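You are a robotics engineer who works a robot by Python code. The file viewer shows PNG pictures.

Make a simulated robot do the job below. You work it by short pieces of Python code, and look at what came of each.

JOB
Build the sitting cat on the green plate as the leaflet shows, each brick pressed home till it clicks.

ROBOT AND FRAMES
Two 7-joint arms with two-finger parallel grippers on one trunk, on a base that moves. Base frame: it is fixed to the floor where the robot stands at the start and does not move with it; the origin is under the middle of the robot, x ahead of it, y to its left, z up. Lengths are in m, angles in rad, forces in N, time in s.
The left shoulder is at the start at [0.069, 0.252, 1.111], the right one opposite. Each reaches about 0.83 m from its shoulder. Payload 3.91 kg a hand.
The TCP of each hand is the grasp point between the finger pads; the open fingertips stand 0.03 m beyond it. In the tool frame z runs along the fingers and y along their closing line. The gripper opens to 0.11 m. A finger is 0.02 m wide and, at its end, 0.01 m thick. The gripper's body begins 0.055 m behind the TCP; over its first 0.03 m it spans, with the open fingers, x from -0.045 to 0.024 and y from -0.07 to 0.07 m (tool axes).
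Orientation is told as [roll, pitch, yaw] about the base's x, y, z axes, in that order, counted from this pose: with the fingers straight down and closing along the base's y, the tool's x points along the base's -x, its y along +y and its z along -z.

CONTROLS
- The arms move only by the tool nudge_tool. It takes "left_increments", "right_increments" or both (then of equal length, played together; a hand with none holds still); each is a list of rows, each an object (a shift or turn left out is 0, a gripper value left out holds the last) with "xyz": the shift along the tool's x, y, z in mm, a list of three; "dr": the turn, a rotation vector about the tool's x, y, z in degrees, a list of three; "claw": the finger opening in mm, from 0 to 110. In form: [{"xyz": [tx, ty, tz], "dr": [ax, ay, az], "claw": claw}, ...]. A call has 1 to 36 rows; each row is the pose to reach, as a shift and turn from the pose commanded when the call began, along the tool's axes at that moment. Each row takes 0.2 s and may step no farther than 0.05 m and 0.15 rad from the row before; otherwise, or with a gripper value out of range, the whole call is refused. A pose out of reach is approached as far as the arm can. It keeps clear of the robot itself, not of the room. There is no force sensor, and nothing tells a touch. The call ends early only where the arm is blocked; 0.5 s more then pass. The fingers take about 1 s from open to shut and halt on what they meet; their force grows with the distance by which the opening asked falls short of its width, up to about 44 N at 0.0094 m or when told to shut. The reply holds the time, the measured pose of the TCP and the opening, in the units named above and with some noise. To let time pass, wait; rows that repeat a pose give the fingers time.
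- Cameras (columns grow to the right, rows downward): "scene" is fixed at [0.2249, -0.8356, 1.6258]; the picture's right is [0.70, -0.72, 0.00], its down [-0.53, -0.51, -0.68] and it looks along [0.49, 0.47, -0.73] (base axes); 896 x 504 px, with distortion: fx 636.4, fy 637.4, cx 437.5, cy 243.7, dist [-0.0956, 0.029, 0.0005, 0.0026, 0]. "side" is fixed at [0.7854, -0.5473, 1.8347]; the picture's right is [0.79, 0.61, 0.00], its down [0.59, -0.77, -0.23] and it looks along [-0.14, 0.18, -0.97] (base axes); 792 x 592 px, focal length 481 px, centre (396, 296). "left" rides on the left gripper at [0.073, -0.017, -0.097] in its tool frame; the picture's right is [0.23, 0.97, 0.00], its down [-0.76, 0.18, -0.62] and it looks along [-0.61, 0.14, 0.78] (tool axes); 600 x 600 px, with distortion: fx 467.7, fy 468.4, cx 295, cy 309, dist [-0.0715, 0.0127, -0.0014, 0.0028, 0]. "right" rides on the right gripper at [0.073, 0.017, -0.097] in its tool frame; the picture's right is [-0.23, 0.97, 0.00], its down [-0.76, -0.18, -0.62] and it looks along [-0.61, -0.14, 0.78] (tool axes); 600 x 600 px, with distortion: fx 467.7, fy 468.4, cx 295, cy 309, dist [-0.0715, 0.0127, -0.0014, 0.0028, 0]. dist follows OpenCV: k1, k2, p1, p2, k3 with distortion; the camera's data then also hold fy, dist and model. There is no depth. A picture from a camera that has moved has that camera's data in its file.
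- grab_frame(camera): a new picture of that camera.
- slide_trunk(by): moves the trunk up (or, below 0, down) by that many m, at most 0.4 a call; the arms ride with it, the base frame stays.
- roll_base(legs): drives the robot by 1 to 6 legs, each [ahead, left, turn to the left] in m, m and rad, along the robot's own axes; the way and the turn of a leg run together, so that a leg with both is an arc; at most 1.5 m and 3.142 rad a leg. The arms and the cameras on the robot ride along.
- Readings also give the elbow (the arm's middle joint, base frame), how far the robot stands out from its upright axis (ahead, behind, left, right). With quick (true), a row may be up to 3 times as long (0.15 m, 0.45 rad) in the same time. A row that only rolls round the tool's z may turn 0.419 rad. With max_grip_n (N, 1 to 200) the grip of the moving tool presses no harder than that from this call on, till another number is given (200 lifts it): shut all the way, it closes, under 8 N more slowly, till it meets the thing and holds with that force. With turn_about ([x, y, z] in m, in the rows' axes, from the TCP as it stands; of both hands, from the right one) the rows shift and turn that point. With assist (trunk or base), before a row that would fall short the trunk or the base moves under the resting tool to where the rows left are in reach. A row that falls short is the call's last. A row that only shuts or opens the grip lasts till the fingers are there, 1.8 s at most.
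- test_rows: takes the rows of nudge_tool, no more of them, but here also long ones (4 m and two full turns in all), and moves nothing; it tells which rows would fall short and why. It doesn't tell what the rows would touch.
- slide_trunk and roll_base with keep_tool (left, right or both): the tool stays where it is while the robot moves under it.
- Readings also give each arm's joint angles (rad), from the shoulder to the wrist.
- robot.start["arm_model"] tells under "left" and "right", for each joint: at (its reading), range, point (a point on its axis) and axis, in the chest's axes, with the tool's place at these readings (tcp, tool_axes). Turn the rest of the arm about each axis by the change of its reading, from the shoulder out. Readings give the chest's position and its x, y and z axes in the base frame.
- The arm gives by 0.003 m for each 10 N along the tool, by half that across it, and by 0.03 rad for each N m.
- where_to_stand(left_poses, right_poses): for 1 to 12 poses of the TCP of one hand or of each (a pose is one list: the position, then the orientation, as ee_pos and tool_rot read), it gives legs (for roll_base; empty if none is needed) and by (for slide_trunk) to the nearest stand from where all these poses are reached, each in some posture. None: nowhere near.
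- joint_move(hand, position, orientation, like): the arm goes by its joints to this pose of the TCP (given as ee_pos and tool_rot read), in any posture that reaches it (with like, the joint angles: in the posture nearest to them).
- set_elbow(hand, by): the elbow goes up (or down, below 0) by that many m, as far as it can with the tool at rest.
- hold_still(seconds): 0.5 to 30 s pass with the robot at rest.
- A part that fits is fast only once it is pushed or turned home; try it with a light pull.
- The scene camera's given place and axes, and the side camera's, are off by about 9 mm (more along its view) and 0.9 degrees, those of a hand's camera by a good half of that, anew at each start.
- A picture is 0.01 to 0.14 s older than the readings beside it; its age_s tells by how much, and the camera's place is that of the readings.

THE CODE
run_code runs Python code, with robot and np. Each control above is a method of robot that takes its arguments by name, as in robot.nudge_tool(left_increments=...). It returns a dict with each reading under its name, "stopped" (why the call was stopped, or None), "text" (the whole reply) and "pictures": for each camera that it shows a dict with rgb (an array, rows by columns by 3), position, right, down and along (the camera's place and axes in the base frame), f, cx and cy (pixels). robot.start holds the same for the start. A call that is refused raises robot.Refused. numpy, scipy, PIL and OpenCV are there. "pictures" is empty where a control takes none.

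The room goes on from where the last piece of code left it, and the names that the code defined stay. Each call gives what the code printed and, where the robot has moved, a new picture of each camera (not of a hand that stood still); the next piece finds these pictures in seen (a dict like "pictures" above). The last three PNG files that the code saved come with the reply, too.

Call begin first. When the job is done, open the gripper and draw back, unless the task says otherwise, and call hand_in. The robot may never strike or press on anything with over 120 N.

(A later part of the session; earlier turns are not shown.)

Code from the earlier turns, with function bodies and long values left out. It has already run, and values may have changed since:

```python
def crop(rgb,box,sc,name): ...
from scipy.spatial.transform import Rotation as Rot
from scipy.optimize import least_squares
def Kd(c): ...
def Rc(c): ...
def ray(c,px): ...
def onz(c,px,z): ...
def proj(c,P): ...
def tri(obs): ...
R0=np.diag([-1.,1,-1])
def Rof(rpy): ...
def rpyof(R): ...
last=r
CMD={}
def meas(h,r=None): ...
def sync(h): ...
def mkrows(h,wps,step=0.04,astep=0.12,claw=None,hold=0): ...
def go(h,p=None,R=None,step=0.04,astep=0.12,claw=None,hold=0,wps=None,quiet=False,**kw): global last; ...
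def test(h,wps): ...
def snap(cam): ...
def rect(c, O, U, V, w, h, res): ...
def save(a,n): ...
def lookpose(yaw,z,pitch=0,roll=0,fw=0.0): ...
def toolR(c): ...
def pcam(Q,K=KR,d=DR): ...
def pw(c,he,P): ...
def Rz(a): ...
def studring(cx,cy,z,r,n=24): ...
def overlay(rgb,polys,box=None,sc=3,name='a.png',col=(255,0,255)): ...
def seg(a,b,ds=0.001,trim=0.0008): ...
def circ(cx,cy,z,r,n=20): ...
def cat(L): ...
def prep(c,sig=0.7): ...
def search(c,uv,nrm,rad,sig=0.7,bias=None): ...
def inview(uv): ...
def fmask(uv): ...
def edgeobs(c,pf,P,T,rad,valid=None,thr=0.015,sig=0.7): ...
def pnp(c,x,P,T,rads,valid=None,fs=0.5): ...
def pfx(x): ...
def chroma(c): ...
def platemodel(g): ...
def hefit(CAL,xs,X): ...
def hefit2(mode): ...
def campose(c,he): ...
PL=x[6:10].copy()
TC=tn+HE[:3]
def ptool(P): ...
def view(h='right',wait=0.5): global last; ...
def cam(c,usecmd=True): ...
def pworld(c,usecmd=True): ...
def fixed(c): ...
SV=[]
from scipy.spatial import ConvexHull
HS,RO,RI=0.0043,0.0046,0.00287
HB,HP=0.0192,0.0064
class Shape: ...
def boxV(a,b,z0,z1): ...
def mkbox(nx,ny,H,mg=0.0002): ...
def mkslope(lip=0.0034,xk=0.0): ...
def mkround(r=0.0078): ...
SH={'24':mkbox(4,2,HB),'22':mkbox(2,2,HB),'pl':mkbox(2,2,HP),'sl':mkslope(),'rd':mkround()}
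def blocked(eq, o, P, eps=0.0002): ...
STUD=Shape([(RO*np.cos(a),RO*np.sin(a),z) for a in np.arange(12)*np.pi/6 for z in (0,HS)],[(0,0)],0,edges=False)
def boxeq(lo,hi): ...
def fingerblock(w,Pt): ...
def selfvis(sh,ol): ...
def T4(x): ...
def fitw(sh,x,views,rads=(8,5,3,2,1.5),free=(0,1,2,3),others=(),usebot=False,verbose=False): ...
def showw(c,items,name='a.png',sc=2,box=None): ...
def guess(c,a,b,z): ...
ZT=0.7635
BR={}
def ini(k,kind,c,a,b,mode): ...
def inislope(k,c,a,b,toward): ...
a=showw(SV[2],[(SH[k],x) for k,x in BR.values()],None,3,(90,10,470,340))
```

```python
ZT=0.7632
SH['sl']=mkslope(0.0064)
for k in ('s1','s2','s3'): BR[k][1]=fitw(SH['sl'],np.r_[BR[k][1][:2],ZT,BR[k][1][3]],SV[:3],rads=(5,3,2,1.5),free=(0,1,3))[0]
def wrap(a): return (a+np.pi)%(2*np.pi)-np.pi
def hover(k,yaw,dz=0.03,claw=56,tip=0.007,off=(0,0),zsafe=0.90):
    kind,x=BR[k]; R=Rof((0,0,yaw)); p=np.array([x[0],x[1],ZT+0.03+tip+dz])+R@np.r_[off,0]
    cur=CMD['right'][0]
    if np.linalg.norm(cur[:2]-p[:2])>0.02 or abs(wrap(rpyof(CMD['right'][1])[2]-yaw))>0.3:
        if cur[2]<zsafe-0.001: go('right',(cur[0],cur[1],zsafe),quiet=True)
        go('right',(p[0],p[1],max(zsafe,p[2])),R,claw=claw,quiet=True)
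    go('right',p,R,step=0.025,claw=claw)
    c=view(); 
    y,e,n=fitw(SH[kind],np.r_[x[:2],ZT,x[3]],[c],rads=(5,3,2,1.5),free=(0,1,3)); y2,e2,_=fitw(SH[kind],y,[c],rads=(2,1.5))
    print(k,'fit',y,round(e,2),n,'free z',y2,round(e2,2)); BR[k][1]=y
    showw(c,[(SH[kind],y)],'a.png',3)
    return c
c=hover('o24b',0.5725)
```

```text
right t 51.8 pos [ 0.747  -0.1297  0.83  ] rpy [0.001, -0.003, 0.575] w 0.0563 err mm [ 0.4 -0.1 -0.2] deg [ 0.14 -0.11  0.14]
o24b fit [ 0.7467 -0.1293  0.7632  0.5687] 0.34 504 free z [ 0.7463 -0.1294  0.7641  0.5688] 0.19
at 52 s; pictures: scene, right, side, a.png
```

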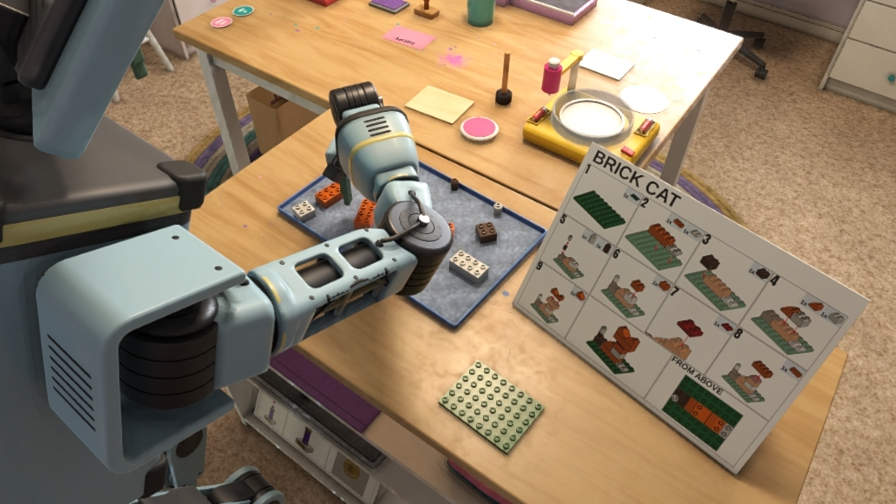

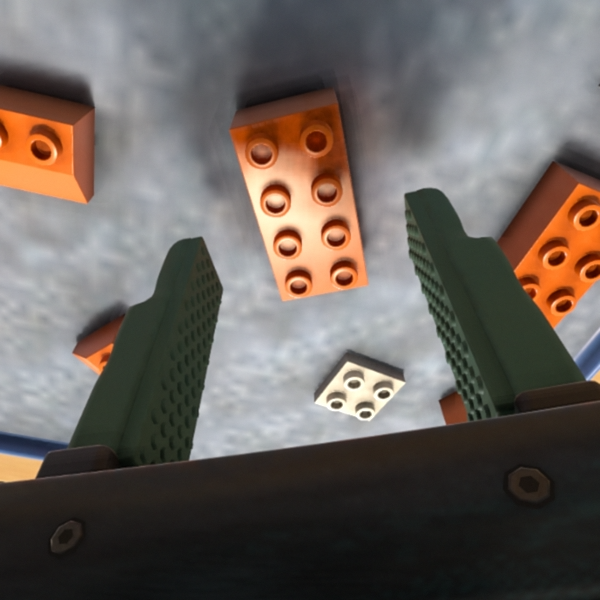

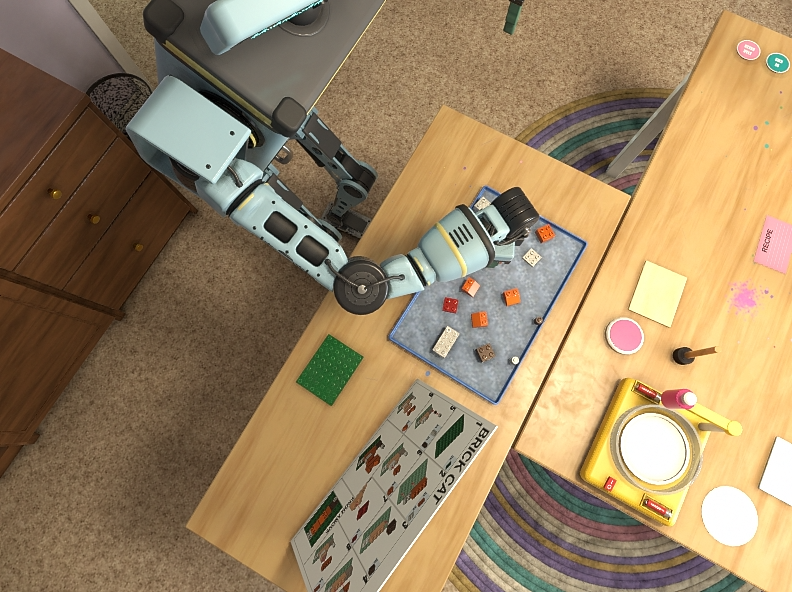

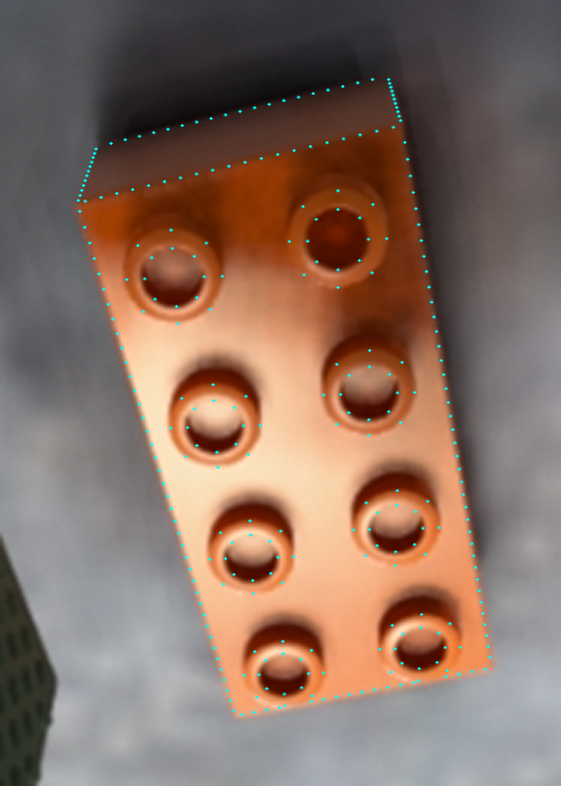

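```python
def grip(w,h='right',n=3,**kw):
    global last
    last=robot.nudge_tool(**{h+'_increments':[{'claw':w}]*n},**kw); print('grip',last[h+'_grip_width'],last['stopped'])
def Th(x): return R0@Rot.from_rotvec(x[3:6]).as_matrix(), np.array(x[:3])
def fith(sh,x,views,rads=(5,3,2,1.5),prior=(3e-3,3e-3,3e-3,0.01,0.05,0.02),usebot=True):
    x=np.array(x,float); x0=x.copy()
    for rad in rads:
        R,t=Th(x); Pt=sh.P@R.T+t; E=[]
        for c in views:
            v=selfvis(sh,R.T@(TC-t))&~fingerblock(c['w'],Pt)
            if not usebot: v&=sh.kind!=1
            idx,tg,n,w=edgeobs(c,ptool,Pt[v],sh.T[v]@R.T,rad,sig=0.7 if rad<5 else 1.2); E.append((sh.P[v][idx],tg,n,w))
        def f(y):
            R,t=Th(y); return np.concatenate([((ptool(P@R.T+t)-tg)*n).sum(1)*w for P,tg,n,w in E]+[(y-x0)/np.array(prior)])
        s=least_squares(f,x,loss='cauchy',f_scale=max(0.5,rad/4),x_scale=[.001]*3+[.02]*3); x=s.x
    return x,float(np.median(abs(s.fun))),len(s.fun)
def handpts(sh,x,w):
    R,t=Th(x); Pt=sh.P@R.T+t; v=selfvis(sh,R.T@(TC-t))&~fingerblock(w,Pt); return ptool(Pt[v][::2])
def showh(c,sh,x,name='a.png',sc=4): return overlay(c['rgb'],[handpts(sh,x,c['w'])],sc=sc,name=name,col=(0,255,255))
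HAND={}
def pick(k,yaw,tip=0.007,off=(0,0),lift=0.04,force=200,z0=None):
    kind,x=BR[k]; R=Rof((0,0,yaw)); p=np.array([x[0],x[1],(z0 or ZT)+0.03+tip])+R@np.r_[off,0]
    go('right',p,R,step=0.012,hold=1)
    grip(0,max_grip_n=force)
    go('right',p+[0,0,lift],R,step=0.012)
    c=view()
    x0=np.array([-off[0],-off[1],0.03+tip,0,0,0 if kind=='rd' else np.round(wrap(x[3]-yaw)/(np.pi/2))*np.pi/2])
    y,e,n=fith(SH[kind],x0,[c]); print('in hand mm',y[:3]*1000,'deg',np.degrees(y[3:]),round(e,2),n)
    HAND.update(k=k,kind=kind,x=y,views=[c]); showh(c,SH[kind],y)
    return c
ZT=0.7636
c=pick('o24b',0.5687)
```

```text
right t 53.3 pos [ 0.7463 -0.1291  0.801 ] rpy [0.001, -0.003, 0.575] w 0.0563 err mm [-0.4  0.2  0.4] deg [ 0.14 -0.11  0.36]
grip 0.0302 None
right t 55.8 pos [ 0.7455 -0.1294  0.8402] rpy [0.004, -0.003, 0.566] w 0.0302 err mm [-1.2 -0.1 -0.4] deg [ 0.29 -0.02 -0.15]
in hand mm [ 0.5619 -0.2031 37.7569] deg [-0.0661 -0.1571 -0.0756] 0.22 465
at 56 s; pictures: scene, right, side, a.png
```

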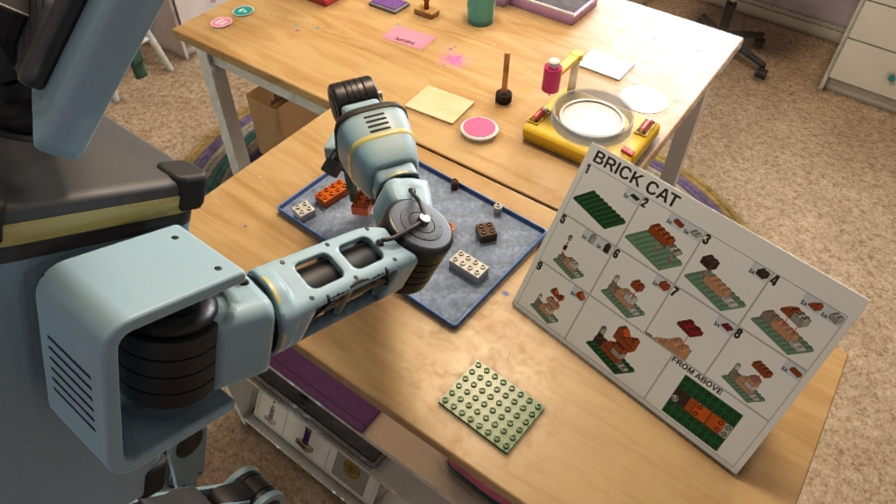

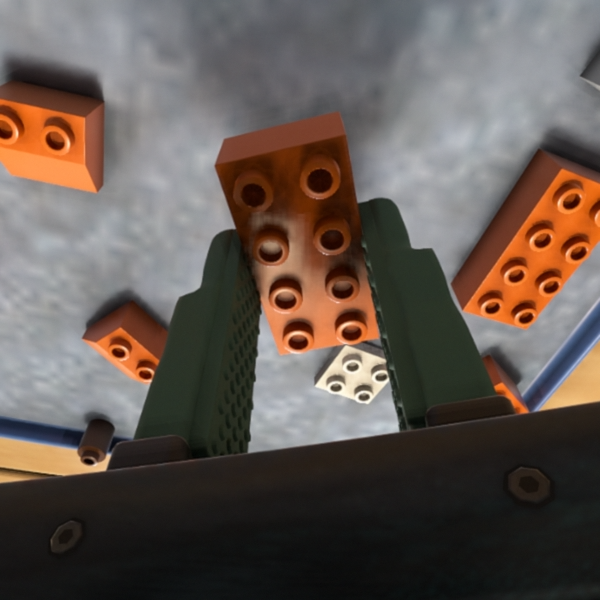

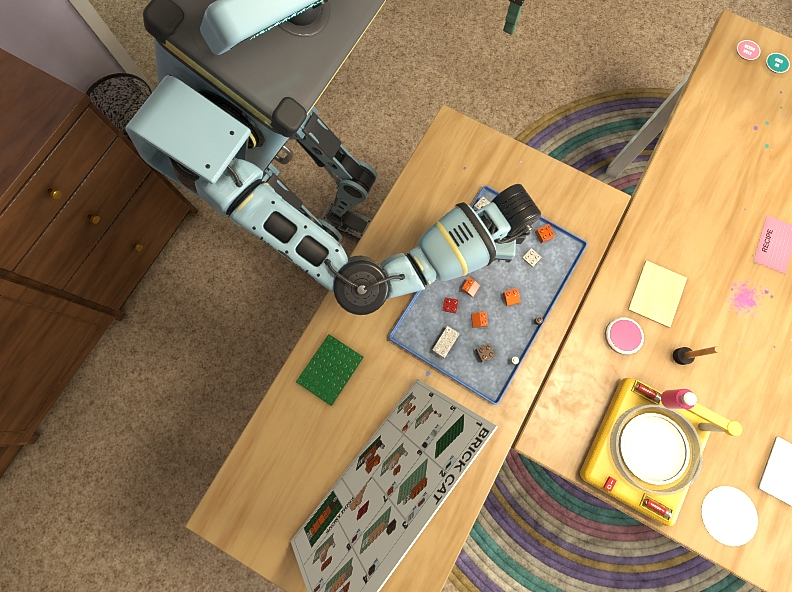

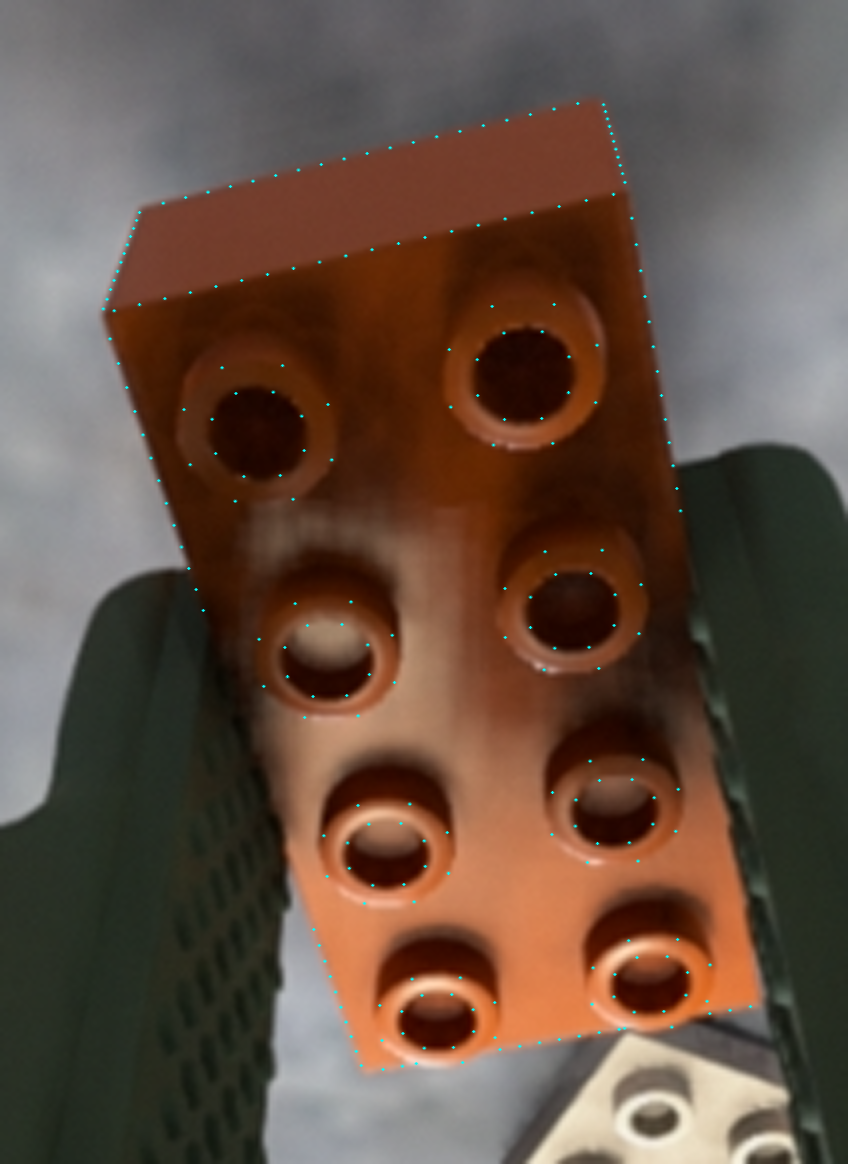

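```python
SH['base']=mkbox(8,6,HP,0.0002)
PLACED=[]   # (name, kind, [u,v,z,yaw]) in the plate frame, z=0 at the plate's top
def asm_items(): return [('base','base',np.array([0,0,-HP,0.]))]+PLACED
def asm_model(ol,items=None):
    items=items or asm_items(); Ps=[];Ts=[];Ks=[];Ns=[]
    for n,(nm,kind,x) in enumerate(items):
        sh=SH[kind]; R,t=T4(x); P=sh.P@R.T+t
        v=selfvis(sh,R.T@(ol-t))
        if kind=='base': v&=sh.kind!=1
        for m,(nm2,k2,x2) in enumerate(items):
            if m==n or k2=='base': continue
            R2,t2=T4(x2); v&=~blocked(SH[k2].eq,R2.T@(ol-t2),(P-t2)@R2,eps=2e-5)
        Ps.append(P[v]);Ts.append(sh.T[v]@R.T);Ks.append(sh.kind[v]);Ns.append(np.full(v.sum(),n))
    return np.vstack(Ps),np.vstack(Ts),np.concatenate(Ks),np.concatenate(Ns)
def asm_vis(c,x,held):
    R,t=T4(x); o,_=cam(c); P,T,K,N=asm_model(R.T@(o-t))
    Pt=(P@R.T+t-c['cmd'][0])@toolR(c); v=~fingerblock(c['w'],Pt)
    if held:
        sh=SH[HAND['kind']]; Rh,th=Th(HAND['x'])
        v&=~blocked(sh.eq,Rh.T@(TC-th),(Pt-th)@Rh,eps=-1e-3)
        for a,b in sh.studs:
            off=np.array([a,b,sh.H]); v&=~blocked(STUD.eq,Rh.T@(TC-th)-off,(Pt-th)@Rh-off,eps=-1e-3)
    v&=inview(pworld(c)(P@R.T+t))
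    return P[v],T[v],K[v],N[v]
def fitasm(c,x,held=True,rads=(4,2.5,1.5,1.5),only=None):
    x=np.array(x,float); pf=pworld(c)
    for rad in rads:
        P,T,K,N=asm_vis(c,x,held); R,t=T4(x)
        if only is not None: m=np.isin(N,only); P,T=P[m],T[m]
        idx,tg,n,w=edgeobs(c,pf,P@R.T+t,T@R.T,rad); P=P[idx]
        def f(y):
            R,t=T4(y); return ((pf(P@R.T+t)-tg)*n).sum(1)*w
        s=least_squares(f,x,loss='cauchy',f_scale=max(0.5,rad/4),x_scale=[.001,.001,.001,.02]); x=s.x
    return x,float(np.median(abs(s.fun))),len(s.fun)
def toolfor(tg,up=0.0,pl=None):
    # tool pose that puts the held brick at tg (plate frame), 'up' above its seat
    Rp,tp=T4(PL if pl is None else pl); Rb=Rp@Rz(tg[3]); tb=Rp@np.r_[tg[:2],tg[2]+up]+tp
    Rh,th=Th(HAND['x']); R=Rb@Rh.T; return tb-R@th,R
def rel(c,pl,tg):
    Rp,tp=T4(pl); Rh,th=Th(HAND['x']); Rt=toolR(c)
    tb=Rp.T@(c['cmd'][0]+Rt@th-tp); Rb=Rp.T@Rt@Rh
    return (tb-tg[:3])*1000, np.degrees(Rot.from_matrix(Rb@Rz(tg[3]).T).as_rotvec())
def measure(tg,refit=True,show=True,guess=None,name='a.png'):
    c=view(); sh=SH[HAND['kind']]
    if refit:
        y,e,n=fith(sh,HAND['x'],[c],rads=(3,2,1.5),prior=(1e-3,1e-3,1e-3,0.005,0.02,0.01)); HAND['x']=y; print('  hand mm',(y[:3]*1000).round(2),'deg',np.degrees(y[3:]).round(2),round(e,2),n)
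    pl,e,n=fitasm(c,PL if guess is None else guess); d,a=rel(c,pl,tg); c['pl']=pl; c['d']=d; c['a']=a
    print('  plate-PL mm',((pl-PL)[:3]*1000).round(2),'deg',np.degrees(pl[3]-PL[3]).round(2),round(e,2),n,'| brick off target (u,v,z) mm',d.round(2),'deg',a.round(2))
    if show:
        P,T,K,N=asm_vis(c,pl,True); R,t=T4(pl)
        overlay(c['rgb'],[pworld(c)(P[::2]@R.T+t),handpts(sh,HAND['x'],c['w'])],box=(60,0,540,460),sc=2.2,name=name,col=(0,255,255))
    return c
def carry(tg,up=0.02,zsafe=0.90):
    p,R=toolfor(tg,up); cur=CMD['right'][0]; z=max(zsafe,p[2])
    go('right',(cur[0],cur[1],z),quiet=True)
    go('right',(p[0],p[1],z),R,step=0.03,astep=0.1,quiet=True)
    go('right',p,R,step=0.02)
TG=np.array([0,0,0,np.pi])
print(toolfor(TG,0.02)[0],rpyof(toolfor(TG,0.02)[1]))
carry(TG,0.015); c=measure(TG)
```

```text
[ 0.619  -0.5565  0.8235] [0.0012 0.0027 1.6472]
right t 61.9 pos [ 0.619  -0.5583  0.8203] rpy [0.005, 0.003, 1.644] w 0.0302 err mm [ 0.  -1.8  1.8] deg [-0.03  0.22 -0.18]
  hand mm [ 0.99 -0.27 37.26] deg [-0.46  0.1  -0.36] 0.27 458
  plate-PL mm [-0.02  0.72 -0.33] deg -0.03 0.3 806 | brick off target (u,v,z) mm [ 1.3  -0.13 15.83] deg [ 0.14 -0.5  -0.39]
at 62 s; pictures: scene, right, side, a.png
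```

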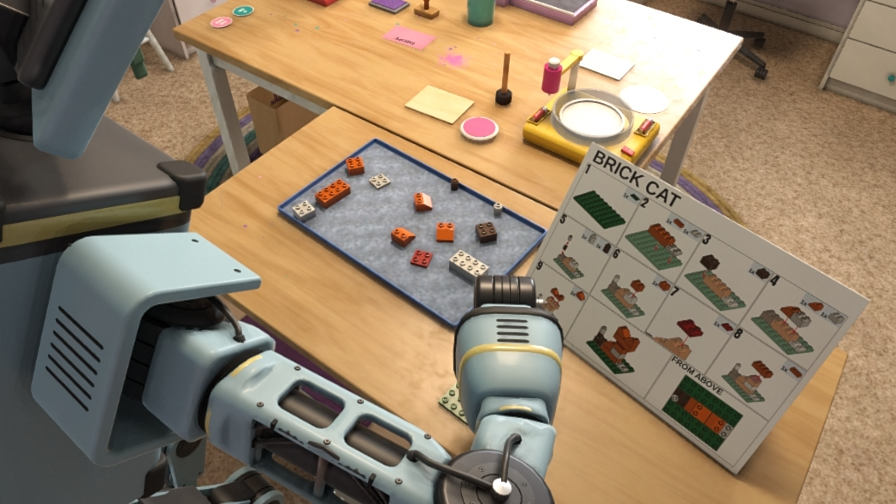

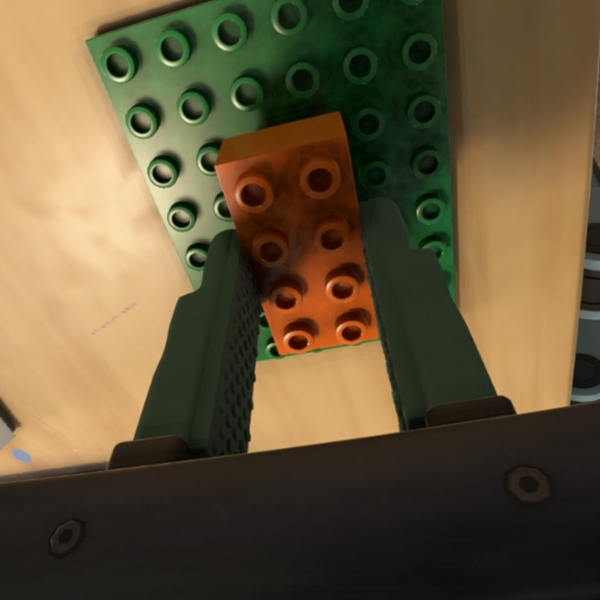

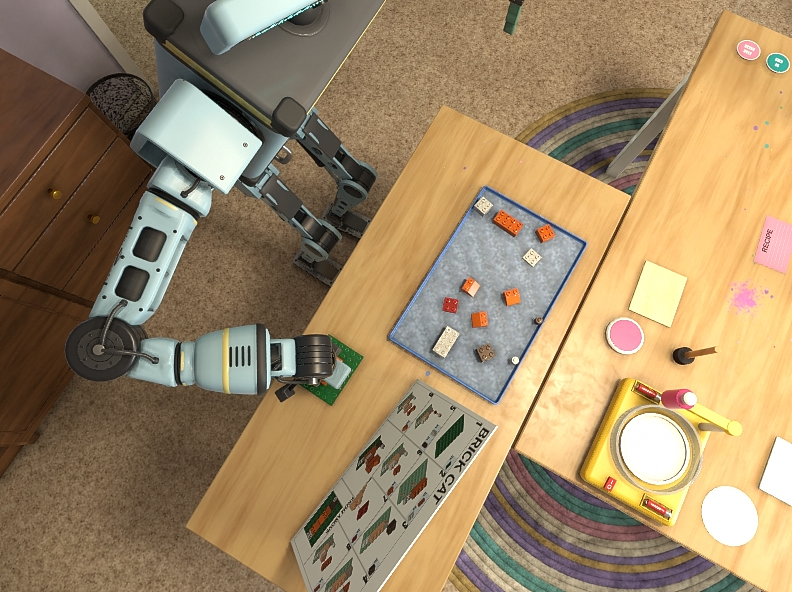

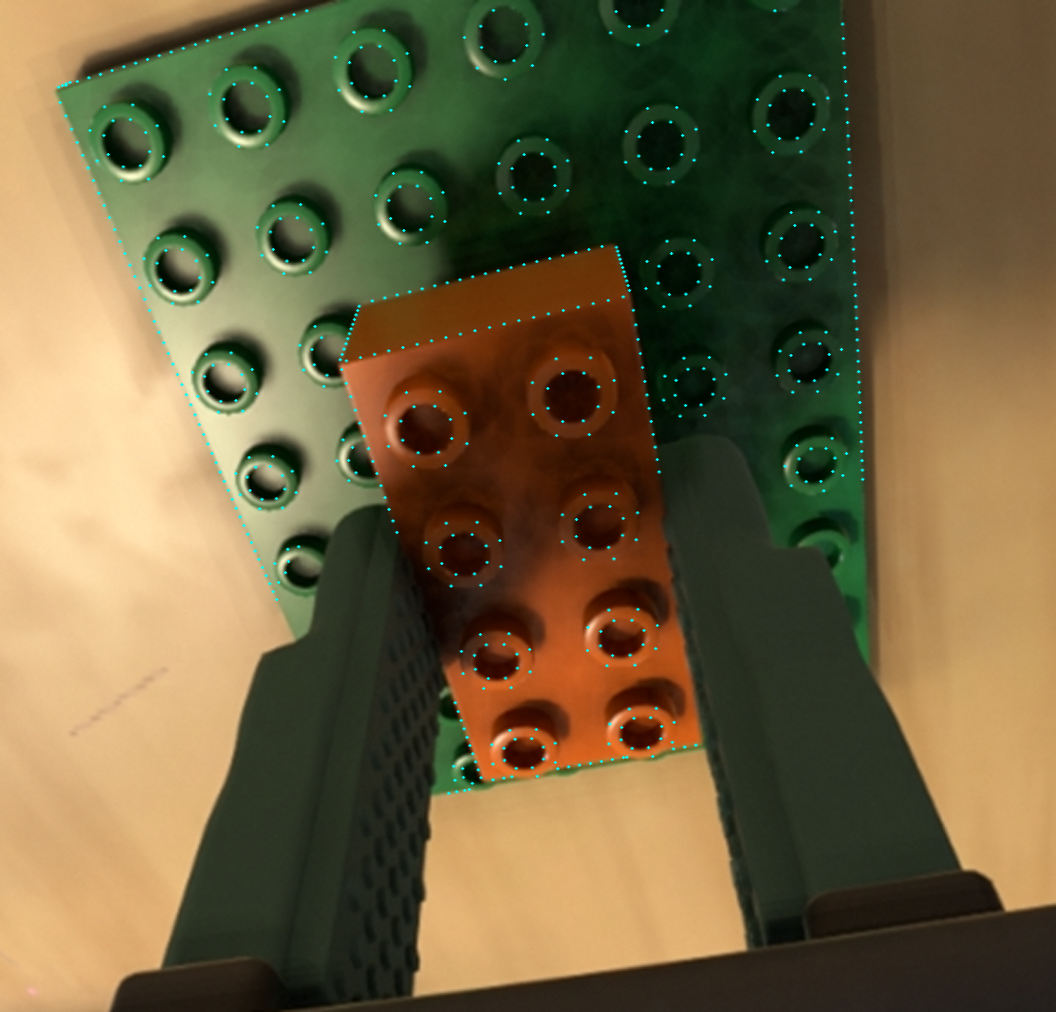

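```python
def refit_hand(c=None,keep=3):
    sh=SH[HAND['kind']]; x=HAND['x'].copy()
    if c is not None: HAND['views'].append(c)
    q=np.round(x[5]/(np.pi/2))*np.pi/2
    return sh,x,q
def Th(x): return R0@Rot.from_rotvec([x[3],x[4],0]).as_matrix()@Rz(x[5]), np.array(x[:3])
def handfit(views,rads=(3,2,1.5),pitchprior=0.01):
    sh=SH[HAND['kind']]; x=HAND['x'].copy(); x[3]=0; x[5]=np.round(x[5]/(np.pi/2))*np.pi/2
    y,e,n=fith(sh,x,views,rads=rads,prior=(2e-3,1e-3,2e-3,0.0003,pitchprior,0.0005)); return y,e,n
def measure(tg,refit=True,show=True,guess=None,name='a.png',single=False):
    c=view(); sh=SH[HAND['kind']]
    if refit:
        if single: HAND['views']=[]
        HAND['views'].append(c)
        y,e,n=handfit(HAND['views'][-4:]); HAND['x']=y; print('  hand mm',(y[:3]*1000).round(2),'deg',np.degrees(y[3:]).round(2),round(e,2),n)
    pl,e,n=fitasm(c,PL if guess is None else guess); d,a=rel(c,pl,tg); c['pl']=pl; c['d']=d; c['a']=a
    print('  plate-PL mm',((pl-PL)[:3]*1000).round(2),'deg',np.degrees(pl[3]-PL[3]).round(2),round(e,2),n,'| brick off target (u,v,z) mm',d.round(2),'deg',a.round(2))
    if show:
        P,T,K,N=asm_vis(c,pl,True); R,t=T4(pl)
        overlay(c['rgb'],[pworld(c)(P[::2]@R.T+t),handpts(sh,HAND['x'],c['w'])],box=(60,0,540,460),sc=2.0,name=name,col=(0,255,255))
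    return c
def correct(c,up,gain=1.0,rot=True):
    Rp,_=T4(c['pl']); p,R=CMD['right']
    d=np.array([-c['d'][0]*gain,-c['d'][1]*gain,up*1000-c['d'][2]])/1000
    dR=Rot.from_rotvec(-Rp@np.radians(c['a'])*(0.7 if rot else 0)).as_matrix()
    th=HAND['x'][:3]; pb=p+R@th+Rp@d; R2=dR@R
    go('right',pb-R2@th,R2,step=0.004,hold=1)
HAND['views'].append(c); HAND['x']=handfit(HAND['views'])[0]; c['d'],c['a']=rel(c,c['pl'],TG); print(HAND['x'],c['d'],c['a'])
correct(c,0.007); c=measure(TG)
```

```text
[ 0.0007 -0.0002  0.0376 -0.     -0.0013 -0.0023] [ 0.9826 -0.2518 15.4631] [-0.3211 -0.3155 -0.1607]
right t 63.5 pos [ 0.6195 -0.5559  0.8104] rpy [-0.003, -0.003, 1.647] w 0.0302 err mm [ 0.5 -0.3  0.4] deg [ 0.11 -0.   -0.12]
  hand mm [ 0.78 -0.13 37.47] deg [-0.   -0.04 -0.21] 0.35 1375
  plate-PL mm [-0.58  0.14 -0.14] deg -0.01 0.31 833 | brick off target (u,v,z) mm [-0.58  0.72  6.96] deg [ 0.13  0.1  -0.24]
at 64 s; pictures: scene, right, side, a.png
```

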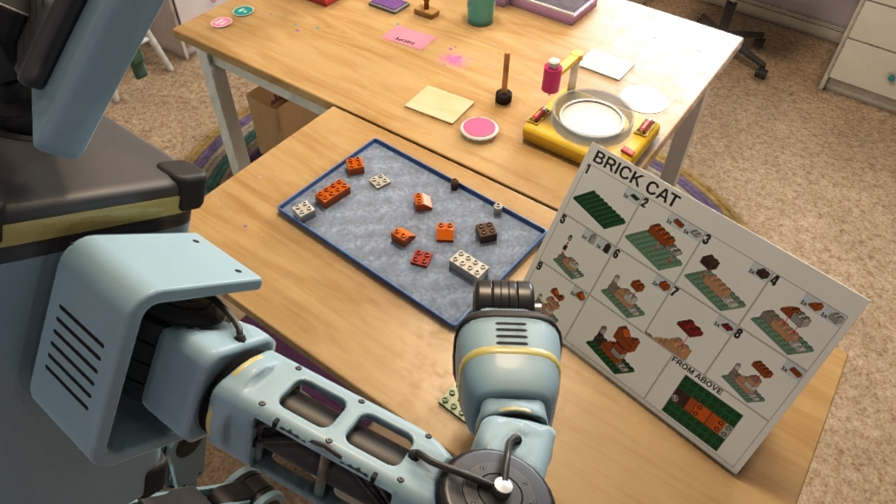

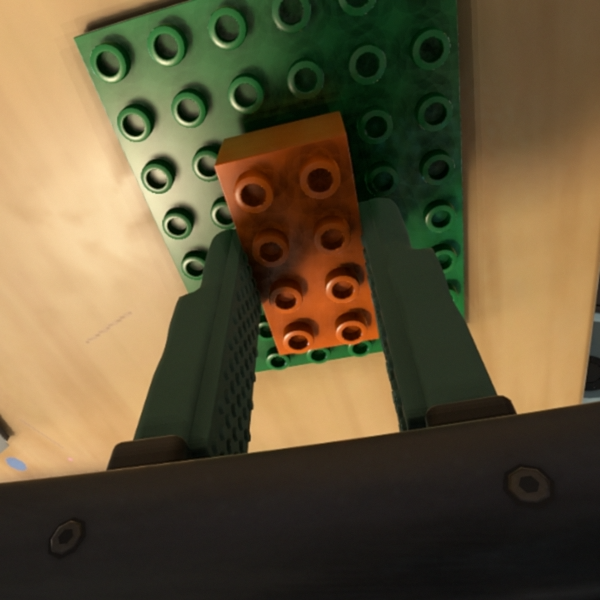

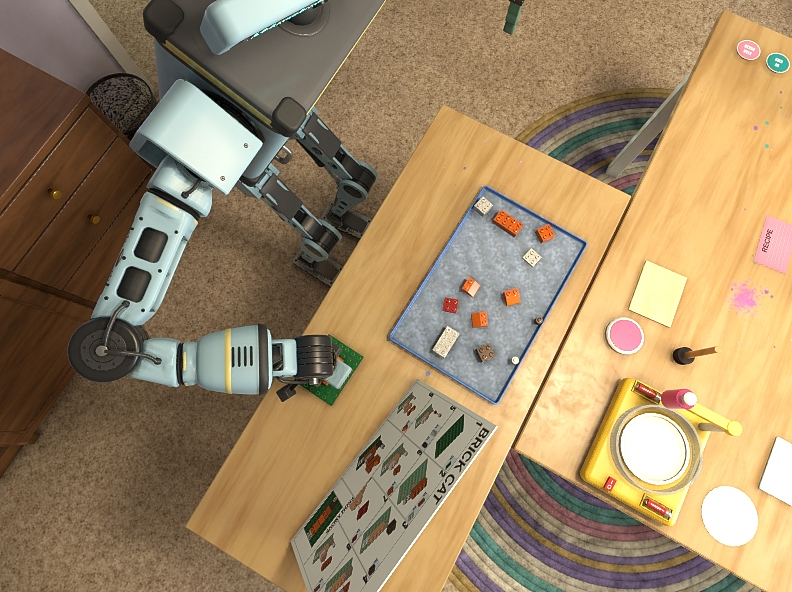

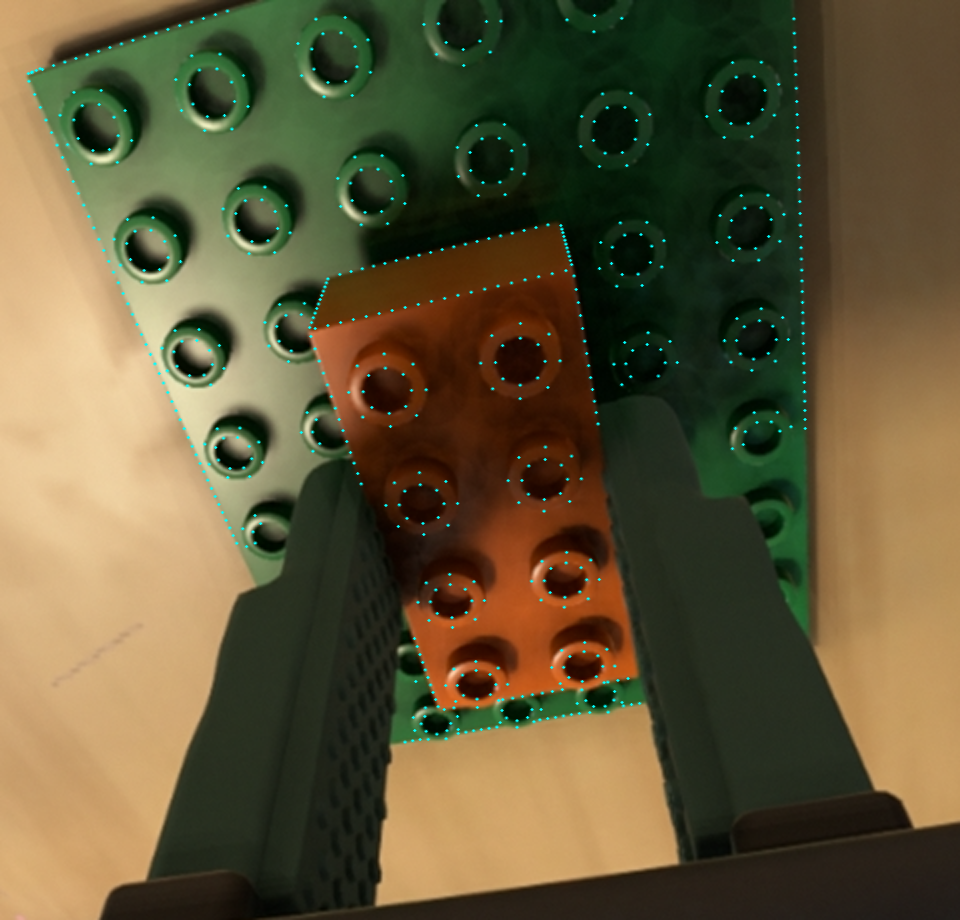

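```python
correct(c,0.0055,gain=0.7,rot=False); c=measure(TG,show=False)
correct(c,0.0025,gain=0.6,rot=False); c=measure(TG)
```

```text
right t 64.5 pos [ 0.6192 -0.5562  0.8097] rpy [-0.003, -0.003, 1.647] w 0.0302 err mm [ 0.6 -0.1  1.1] deg [ 0.11 -0.   -0.12]
  hand mm [ 0.85 -0.12 37.37] deg [-0.   -0.02 -0.23] 0.34 1829
  plate-PL mm [-0.3   0.47 -0.58] deg -0.09 0.32 850 | brick off target (u,v,z) mm [ 0.22 -0.1   6.04] deg [ 0.13  0.05 -0.28]
right t 65.5 pos [ 0.6196 -0.5568  0.8065] rpy [-0.003, -0.003, 1.647] w 0.0302 err mm [ 1.  -0.9  1.5] deg [ 0.11 -0.   -0.12]
  hand mm [ 0.97 -0.24 37.18] deg [-0.37 -0.03 -0.32] 0.28 1804
  plate-PL mm [-0.26  0.18 -1.57] deg -0.29 0.33 854 | brick off target (u,v,z) mm [-0.04  0.05  3.68] deg [ 0.49  0.01 -0.17]
at 66 s; pictures: scene, right, side, a.png
```

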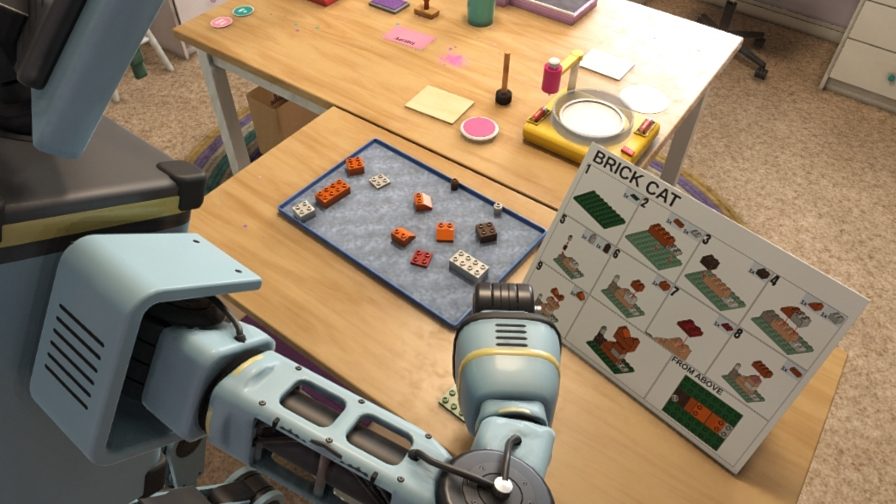

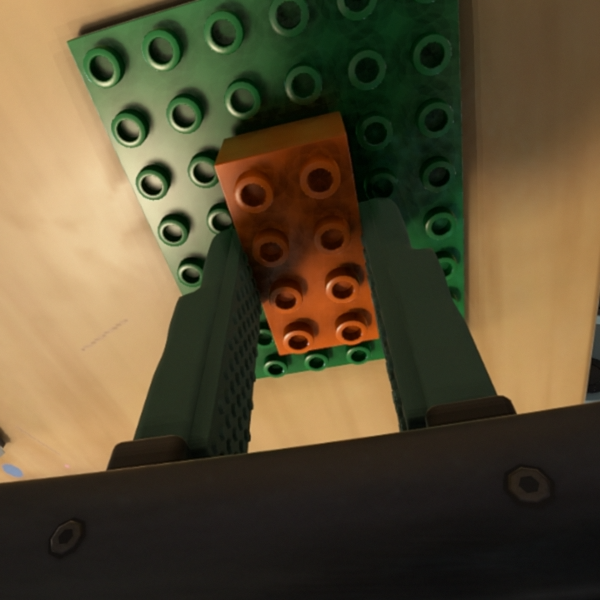

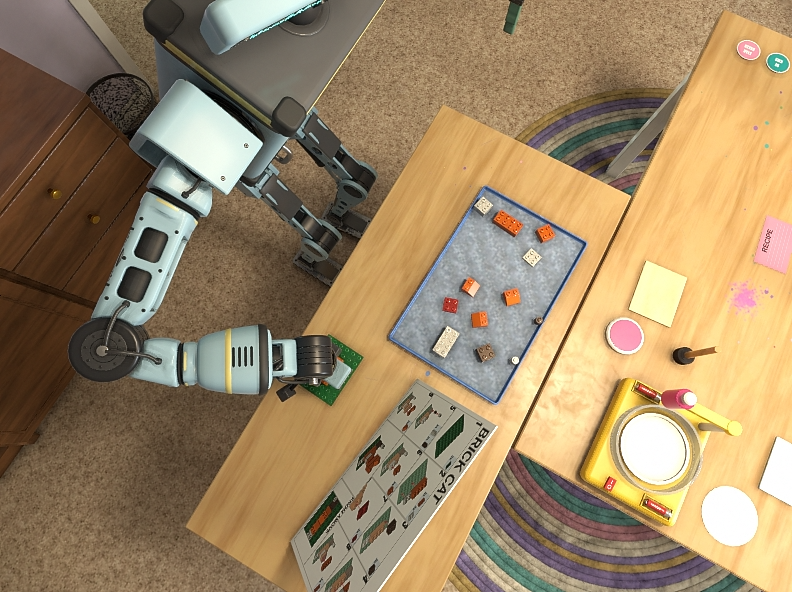

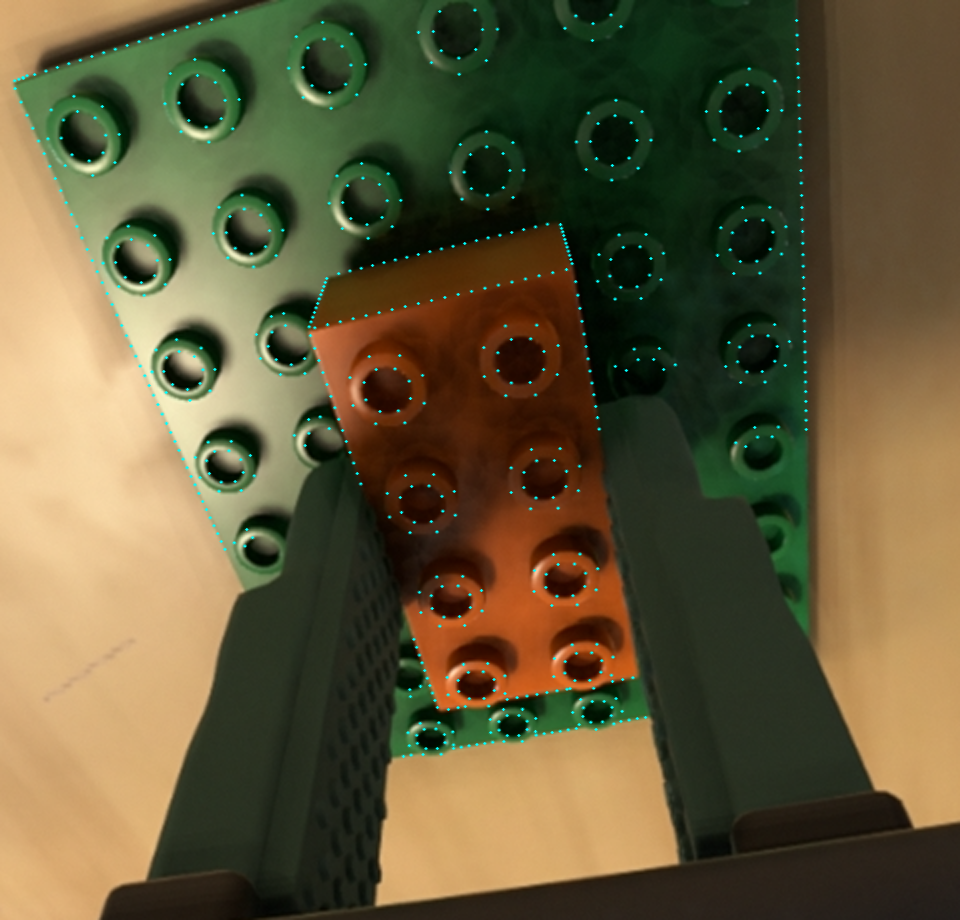

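```python
def down(mm,step=0.002):
    p,R=CMD['right']; go('right',p-[0,0,mm/1000],R,step=step,hold=1)
def pm(tg,c0,**k): return measure(tg,guess=c0['pl'],single=True,**k)
down(3); c=pm(TG,c,show=False)
down(3); c=pm(TG,c,show=False)
down(3); c=pm(TG,c)
```

```text
right t 66.7 pos [ 0.6195 -0.5568  0.8063] rpy [-0.003, -0.001, 1.645] w 0.0302 err mm [ 0.9 -0.9  4.3] deg [-0.   -0.01 -0.24]
  hand mm [ 0.93 -0.1  37.16] deg [-0.   -0.14 -0.22] 0.27 456
  plate-PL mm [-0.21  0.16 -4.39] deg -0.29 0.33 852 | brick off target (u,v,z) mm [-0.07 -0.09  3.52] deg [ 0.18  0.07 -0.06]
right t 67.9 pos [ 0.6195 -0.5567  0.806 ] rpy [-0.006, 0.003, 1.644] w 0.0302 err mm [ 0.9 -0.8  7. ] deg [-0.22 -0.2  -0.3 ]
  hand mm [ 0.92 -0.1  37.17] deg [-0.   -0.17 -0.2 ] 0.27 456
  plate-PL mm [-0.09  0.1  -7.06] deg -0.14 0.31 854 | brick off target (u,v,z) mm [-0.1  -0.08  3.19] deg [ 0.37  0.01 -0.07]
right t 69.1 pos [ 0.6188 -0.5579  0.8031] rpy [-0.006, 0.001, 1.644] w 0.0302 err mm [ 0.2 -2.   7.1] deg [-0.11 -0.19 -0.3 ]
  hand mm [ 0.81 -0.11 37.28] deg [-0.   -0.27 -0.24] 0.28 466
  plate-PL mm [-0.23  0.18 -7.37] deg -0.23 0.32 848 | brick off target (u,v,z) mm [-0.19 -0.05  0.38] deg [ 0.19  0.22 -0.08]
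at 70 s; pictures: scene, right, side, a.png
```

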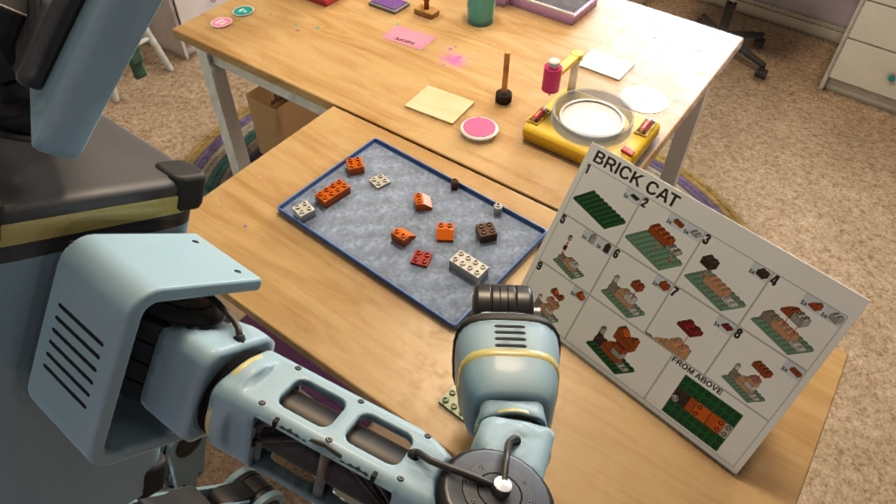

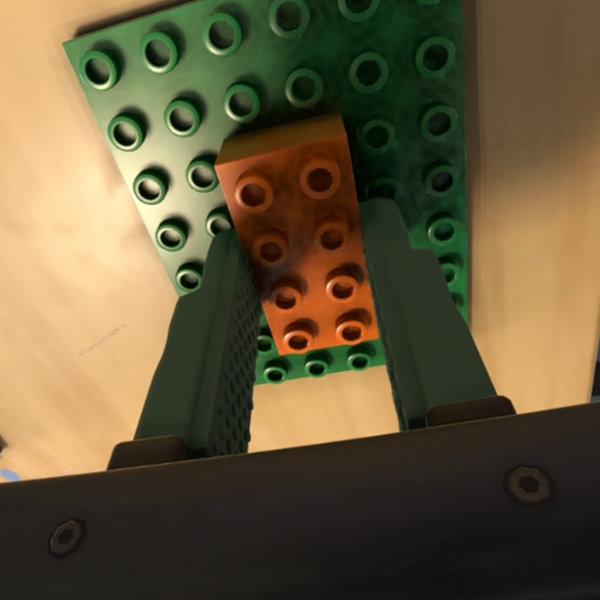

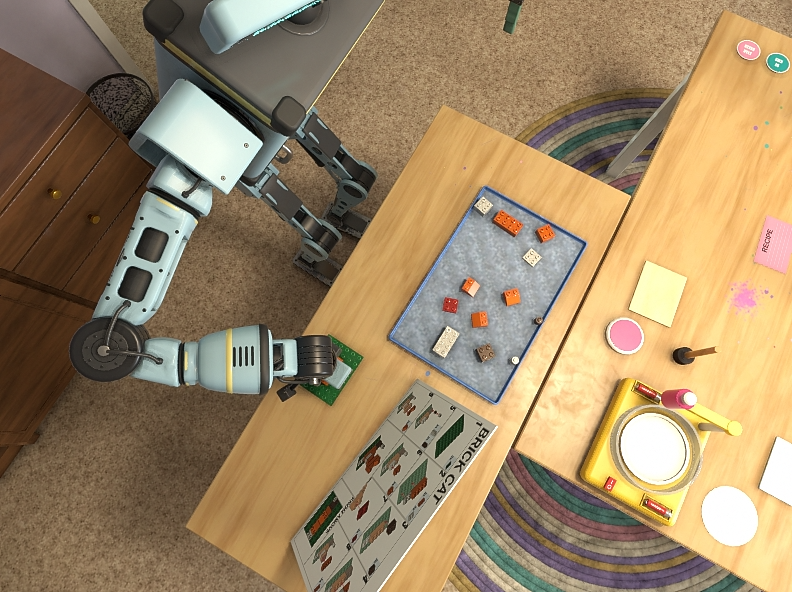

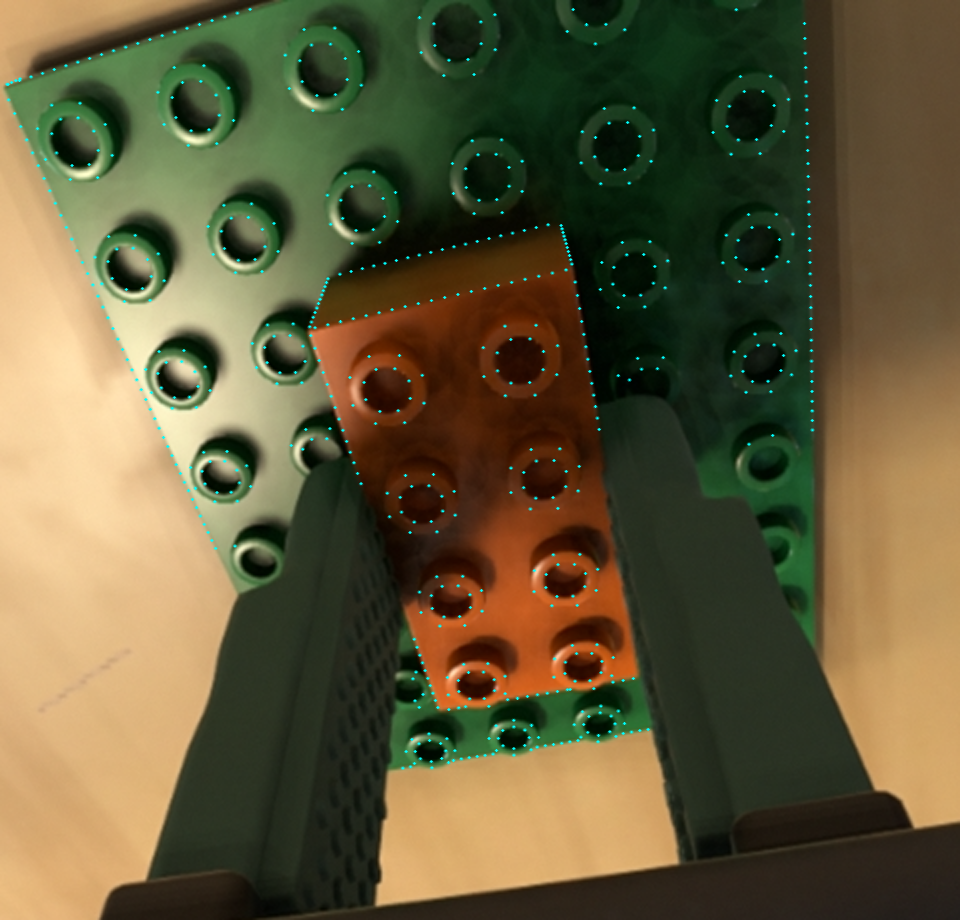

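```python
down(2); c=pm(TG,c,show=False)
down(2); c=pm(TG,c,show=False)
```

```text
right t 70.3 pos [ 0.6188 -0.5579  0.8031] rpy [-0.006, 0.001, 1.644] w 0.0302 err mm [ 0.2 -2.   9.1] deg [-0.11 -0.19 -0.3 ]
  hand mm [ 0.81 -0.11 37.27] deg [-0.   -0.27 -0.23] 0.28 462
  plate-PL mm [-0.24  0.2  -9.35] deg -0.23 0.32 848 | brick off target (u,v,z) mm [-0.18 -0.05  0.37] deg [ 0.19  0.24 -0.08]
right t 71.5 pos [ 0.6189 -0.558   0.803 ] rpy [-0.004, -0.002, 1.646] w 0.0302 err mm [ 0.3 -2.1 11. ] deg [ 0.06 -0.07 -0.18]
  hand mm [ 0.8  -0.11 37.28] deg [-0.   -0.27 -0.24] 0.28 461
  plate-PL mm [ -0.26   0.27 -11.25] deg -0.28 0.34 851 | brick off target (u,v,z) mm [-0.2  -0.05  0.26] deg [ 0.16  0.37 -0.08]
at 72 s; pictures: scene, side
```

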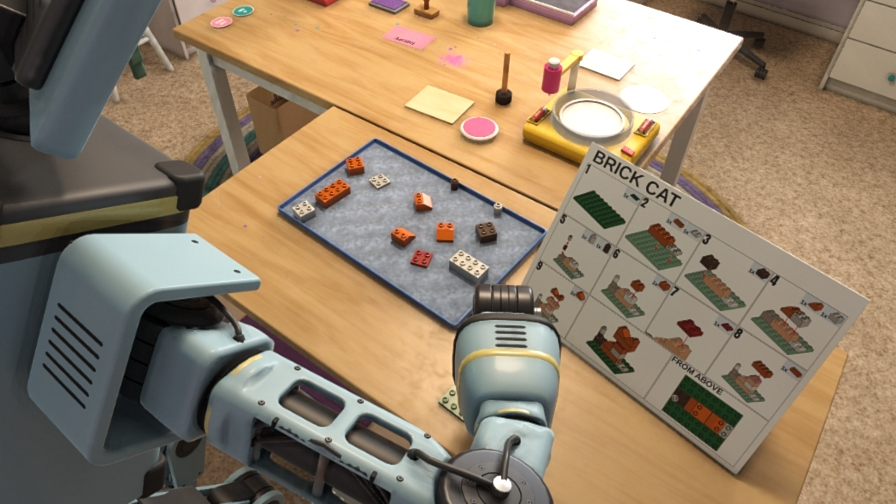

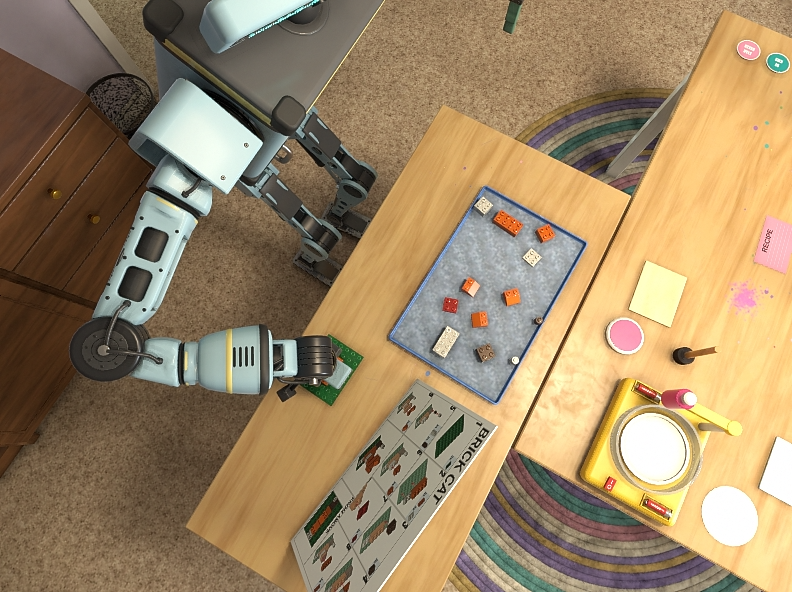

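```python
down(-11); c=measure(TG,single=True,show=False)
down(-2); c=pm(TG,c,show=False)
down(2)
grip(50)
go('right',CMD['right'][0]+[0,0,0.05],step=0.015)
PLACED.append(('o24b','24',TG.copy()))
def check(name='a.png',only=None):
    c=view(); pl,e,n=fitasm(c,PL,held=False,only=[0]); print('  plate-PL mm',((pl-PL)[:3]*1000).round(2),'deg',np.degrees(pl[3]-PL[3]).round(2),round(e,2),n)
    R,t=T4(pl); W=[(SH[k],np.r_[R@x[:3]+t,x[3]+pl[3]]) for nm,k,x in PLACED]
    for i,(nm,k,x) in enumerate(PLACED):
        if only and nm not in only: continue
        try:
            y,e,n=fitw(W[i][0],W[i][1],[c],rads=(3,2,1.5),free=(2,),others=W[:i]+W[i+1:]); y2,e2,n2=fitw(W[i][0],y,[c],rads=(2,1.5),free=(0,1,2) if k=='rd' else (0,1,2,3),others=W[:i]+W[i+1:])
            print('  ',nm,'dz only',round((y[2]-W[i][1][2])*1000,2),round(e,2),n,'| free',(R.T@(y2-W[i][1])[:3]*1000).round(2),np.degrees(y2[3]-W[i][1][3]).round(2),round(e2,2))
        except Exception as ex: print('  ',nm,'not seen')
    P,T,K,N=asm_vis(c,pl,False); c['pl']=pl
    overlay(c['rgb'],[pworld(c)(P[N>0][::2]@R.T+t)],sc=3.5,name=name,col=(0,255,255))
    return c
c=check()
```

```text
right t 73.5 pos [ 0.6187 -0.5577  0.803 ] rpy [-0.004, -0.002, 1.646] w 0.0302 err mm [ 0.1 -1.8 -0. ] deg [ 0.06 -0.07 -0.18]
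  hand mm [ 0.81 -0.12 37.27] deg [-0.   -0.27 -0.25] 0.28 465
  plate-PL mm [-0.28  0.26 -0.25] deg -0.26 0.32 849 | brick off target (u,v,z) mm [-0.18 -0.06  0.27] deg [ 0.12  0.33 -0.1 ]
right t 74.7 pos [ 0.6193 -0.5568  0.8052] rpy [-0.004, -0.002, 1.646] w 0.0302 err mm [ 0.7 -0.9  0.2] deg [ 0.06 -0.07 -0.18]
  hand mm [ 0.81 -0.12 37.26] deg [-0.   -0.28 -0.24] 0.29 463
  plate-PL mm [-0.26  0.22  1.73] deg -0.18 0.31 845 | brick off target (u,v,z) mm [-0.16 -0.07  0.3 ] deg [ 0.12  0.26 -0.09]
right t 75.9 pos [ 0.6188 -0.5553  0.8041] rpy [-0.004, -0.002, 1.646] w 0.0302 err mm [0.2 0.6 1.1] deg [ 0.06 -0.07 -0.18]
grip 0.0502 None
right t 78.3 pos [ 0.6176 -0.5571  0.8539] rpy [-0.004, -0.002, 1.646] w 0.0502 err mm [-1.  -1.2  0.9] deg [ 0.06 -0.07 -0.18]
  plate-PL mm [ 0.1   0.16 -0.22] deg -0.15 0.21 1228
   o24b dz only 0.34 0.41 525 | free [ 0.22 -0.12  0.84] -0.02 0.33
at 79 s; pictures: scene, right, side, a.png
```

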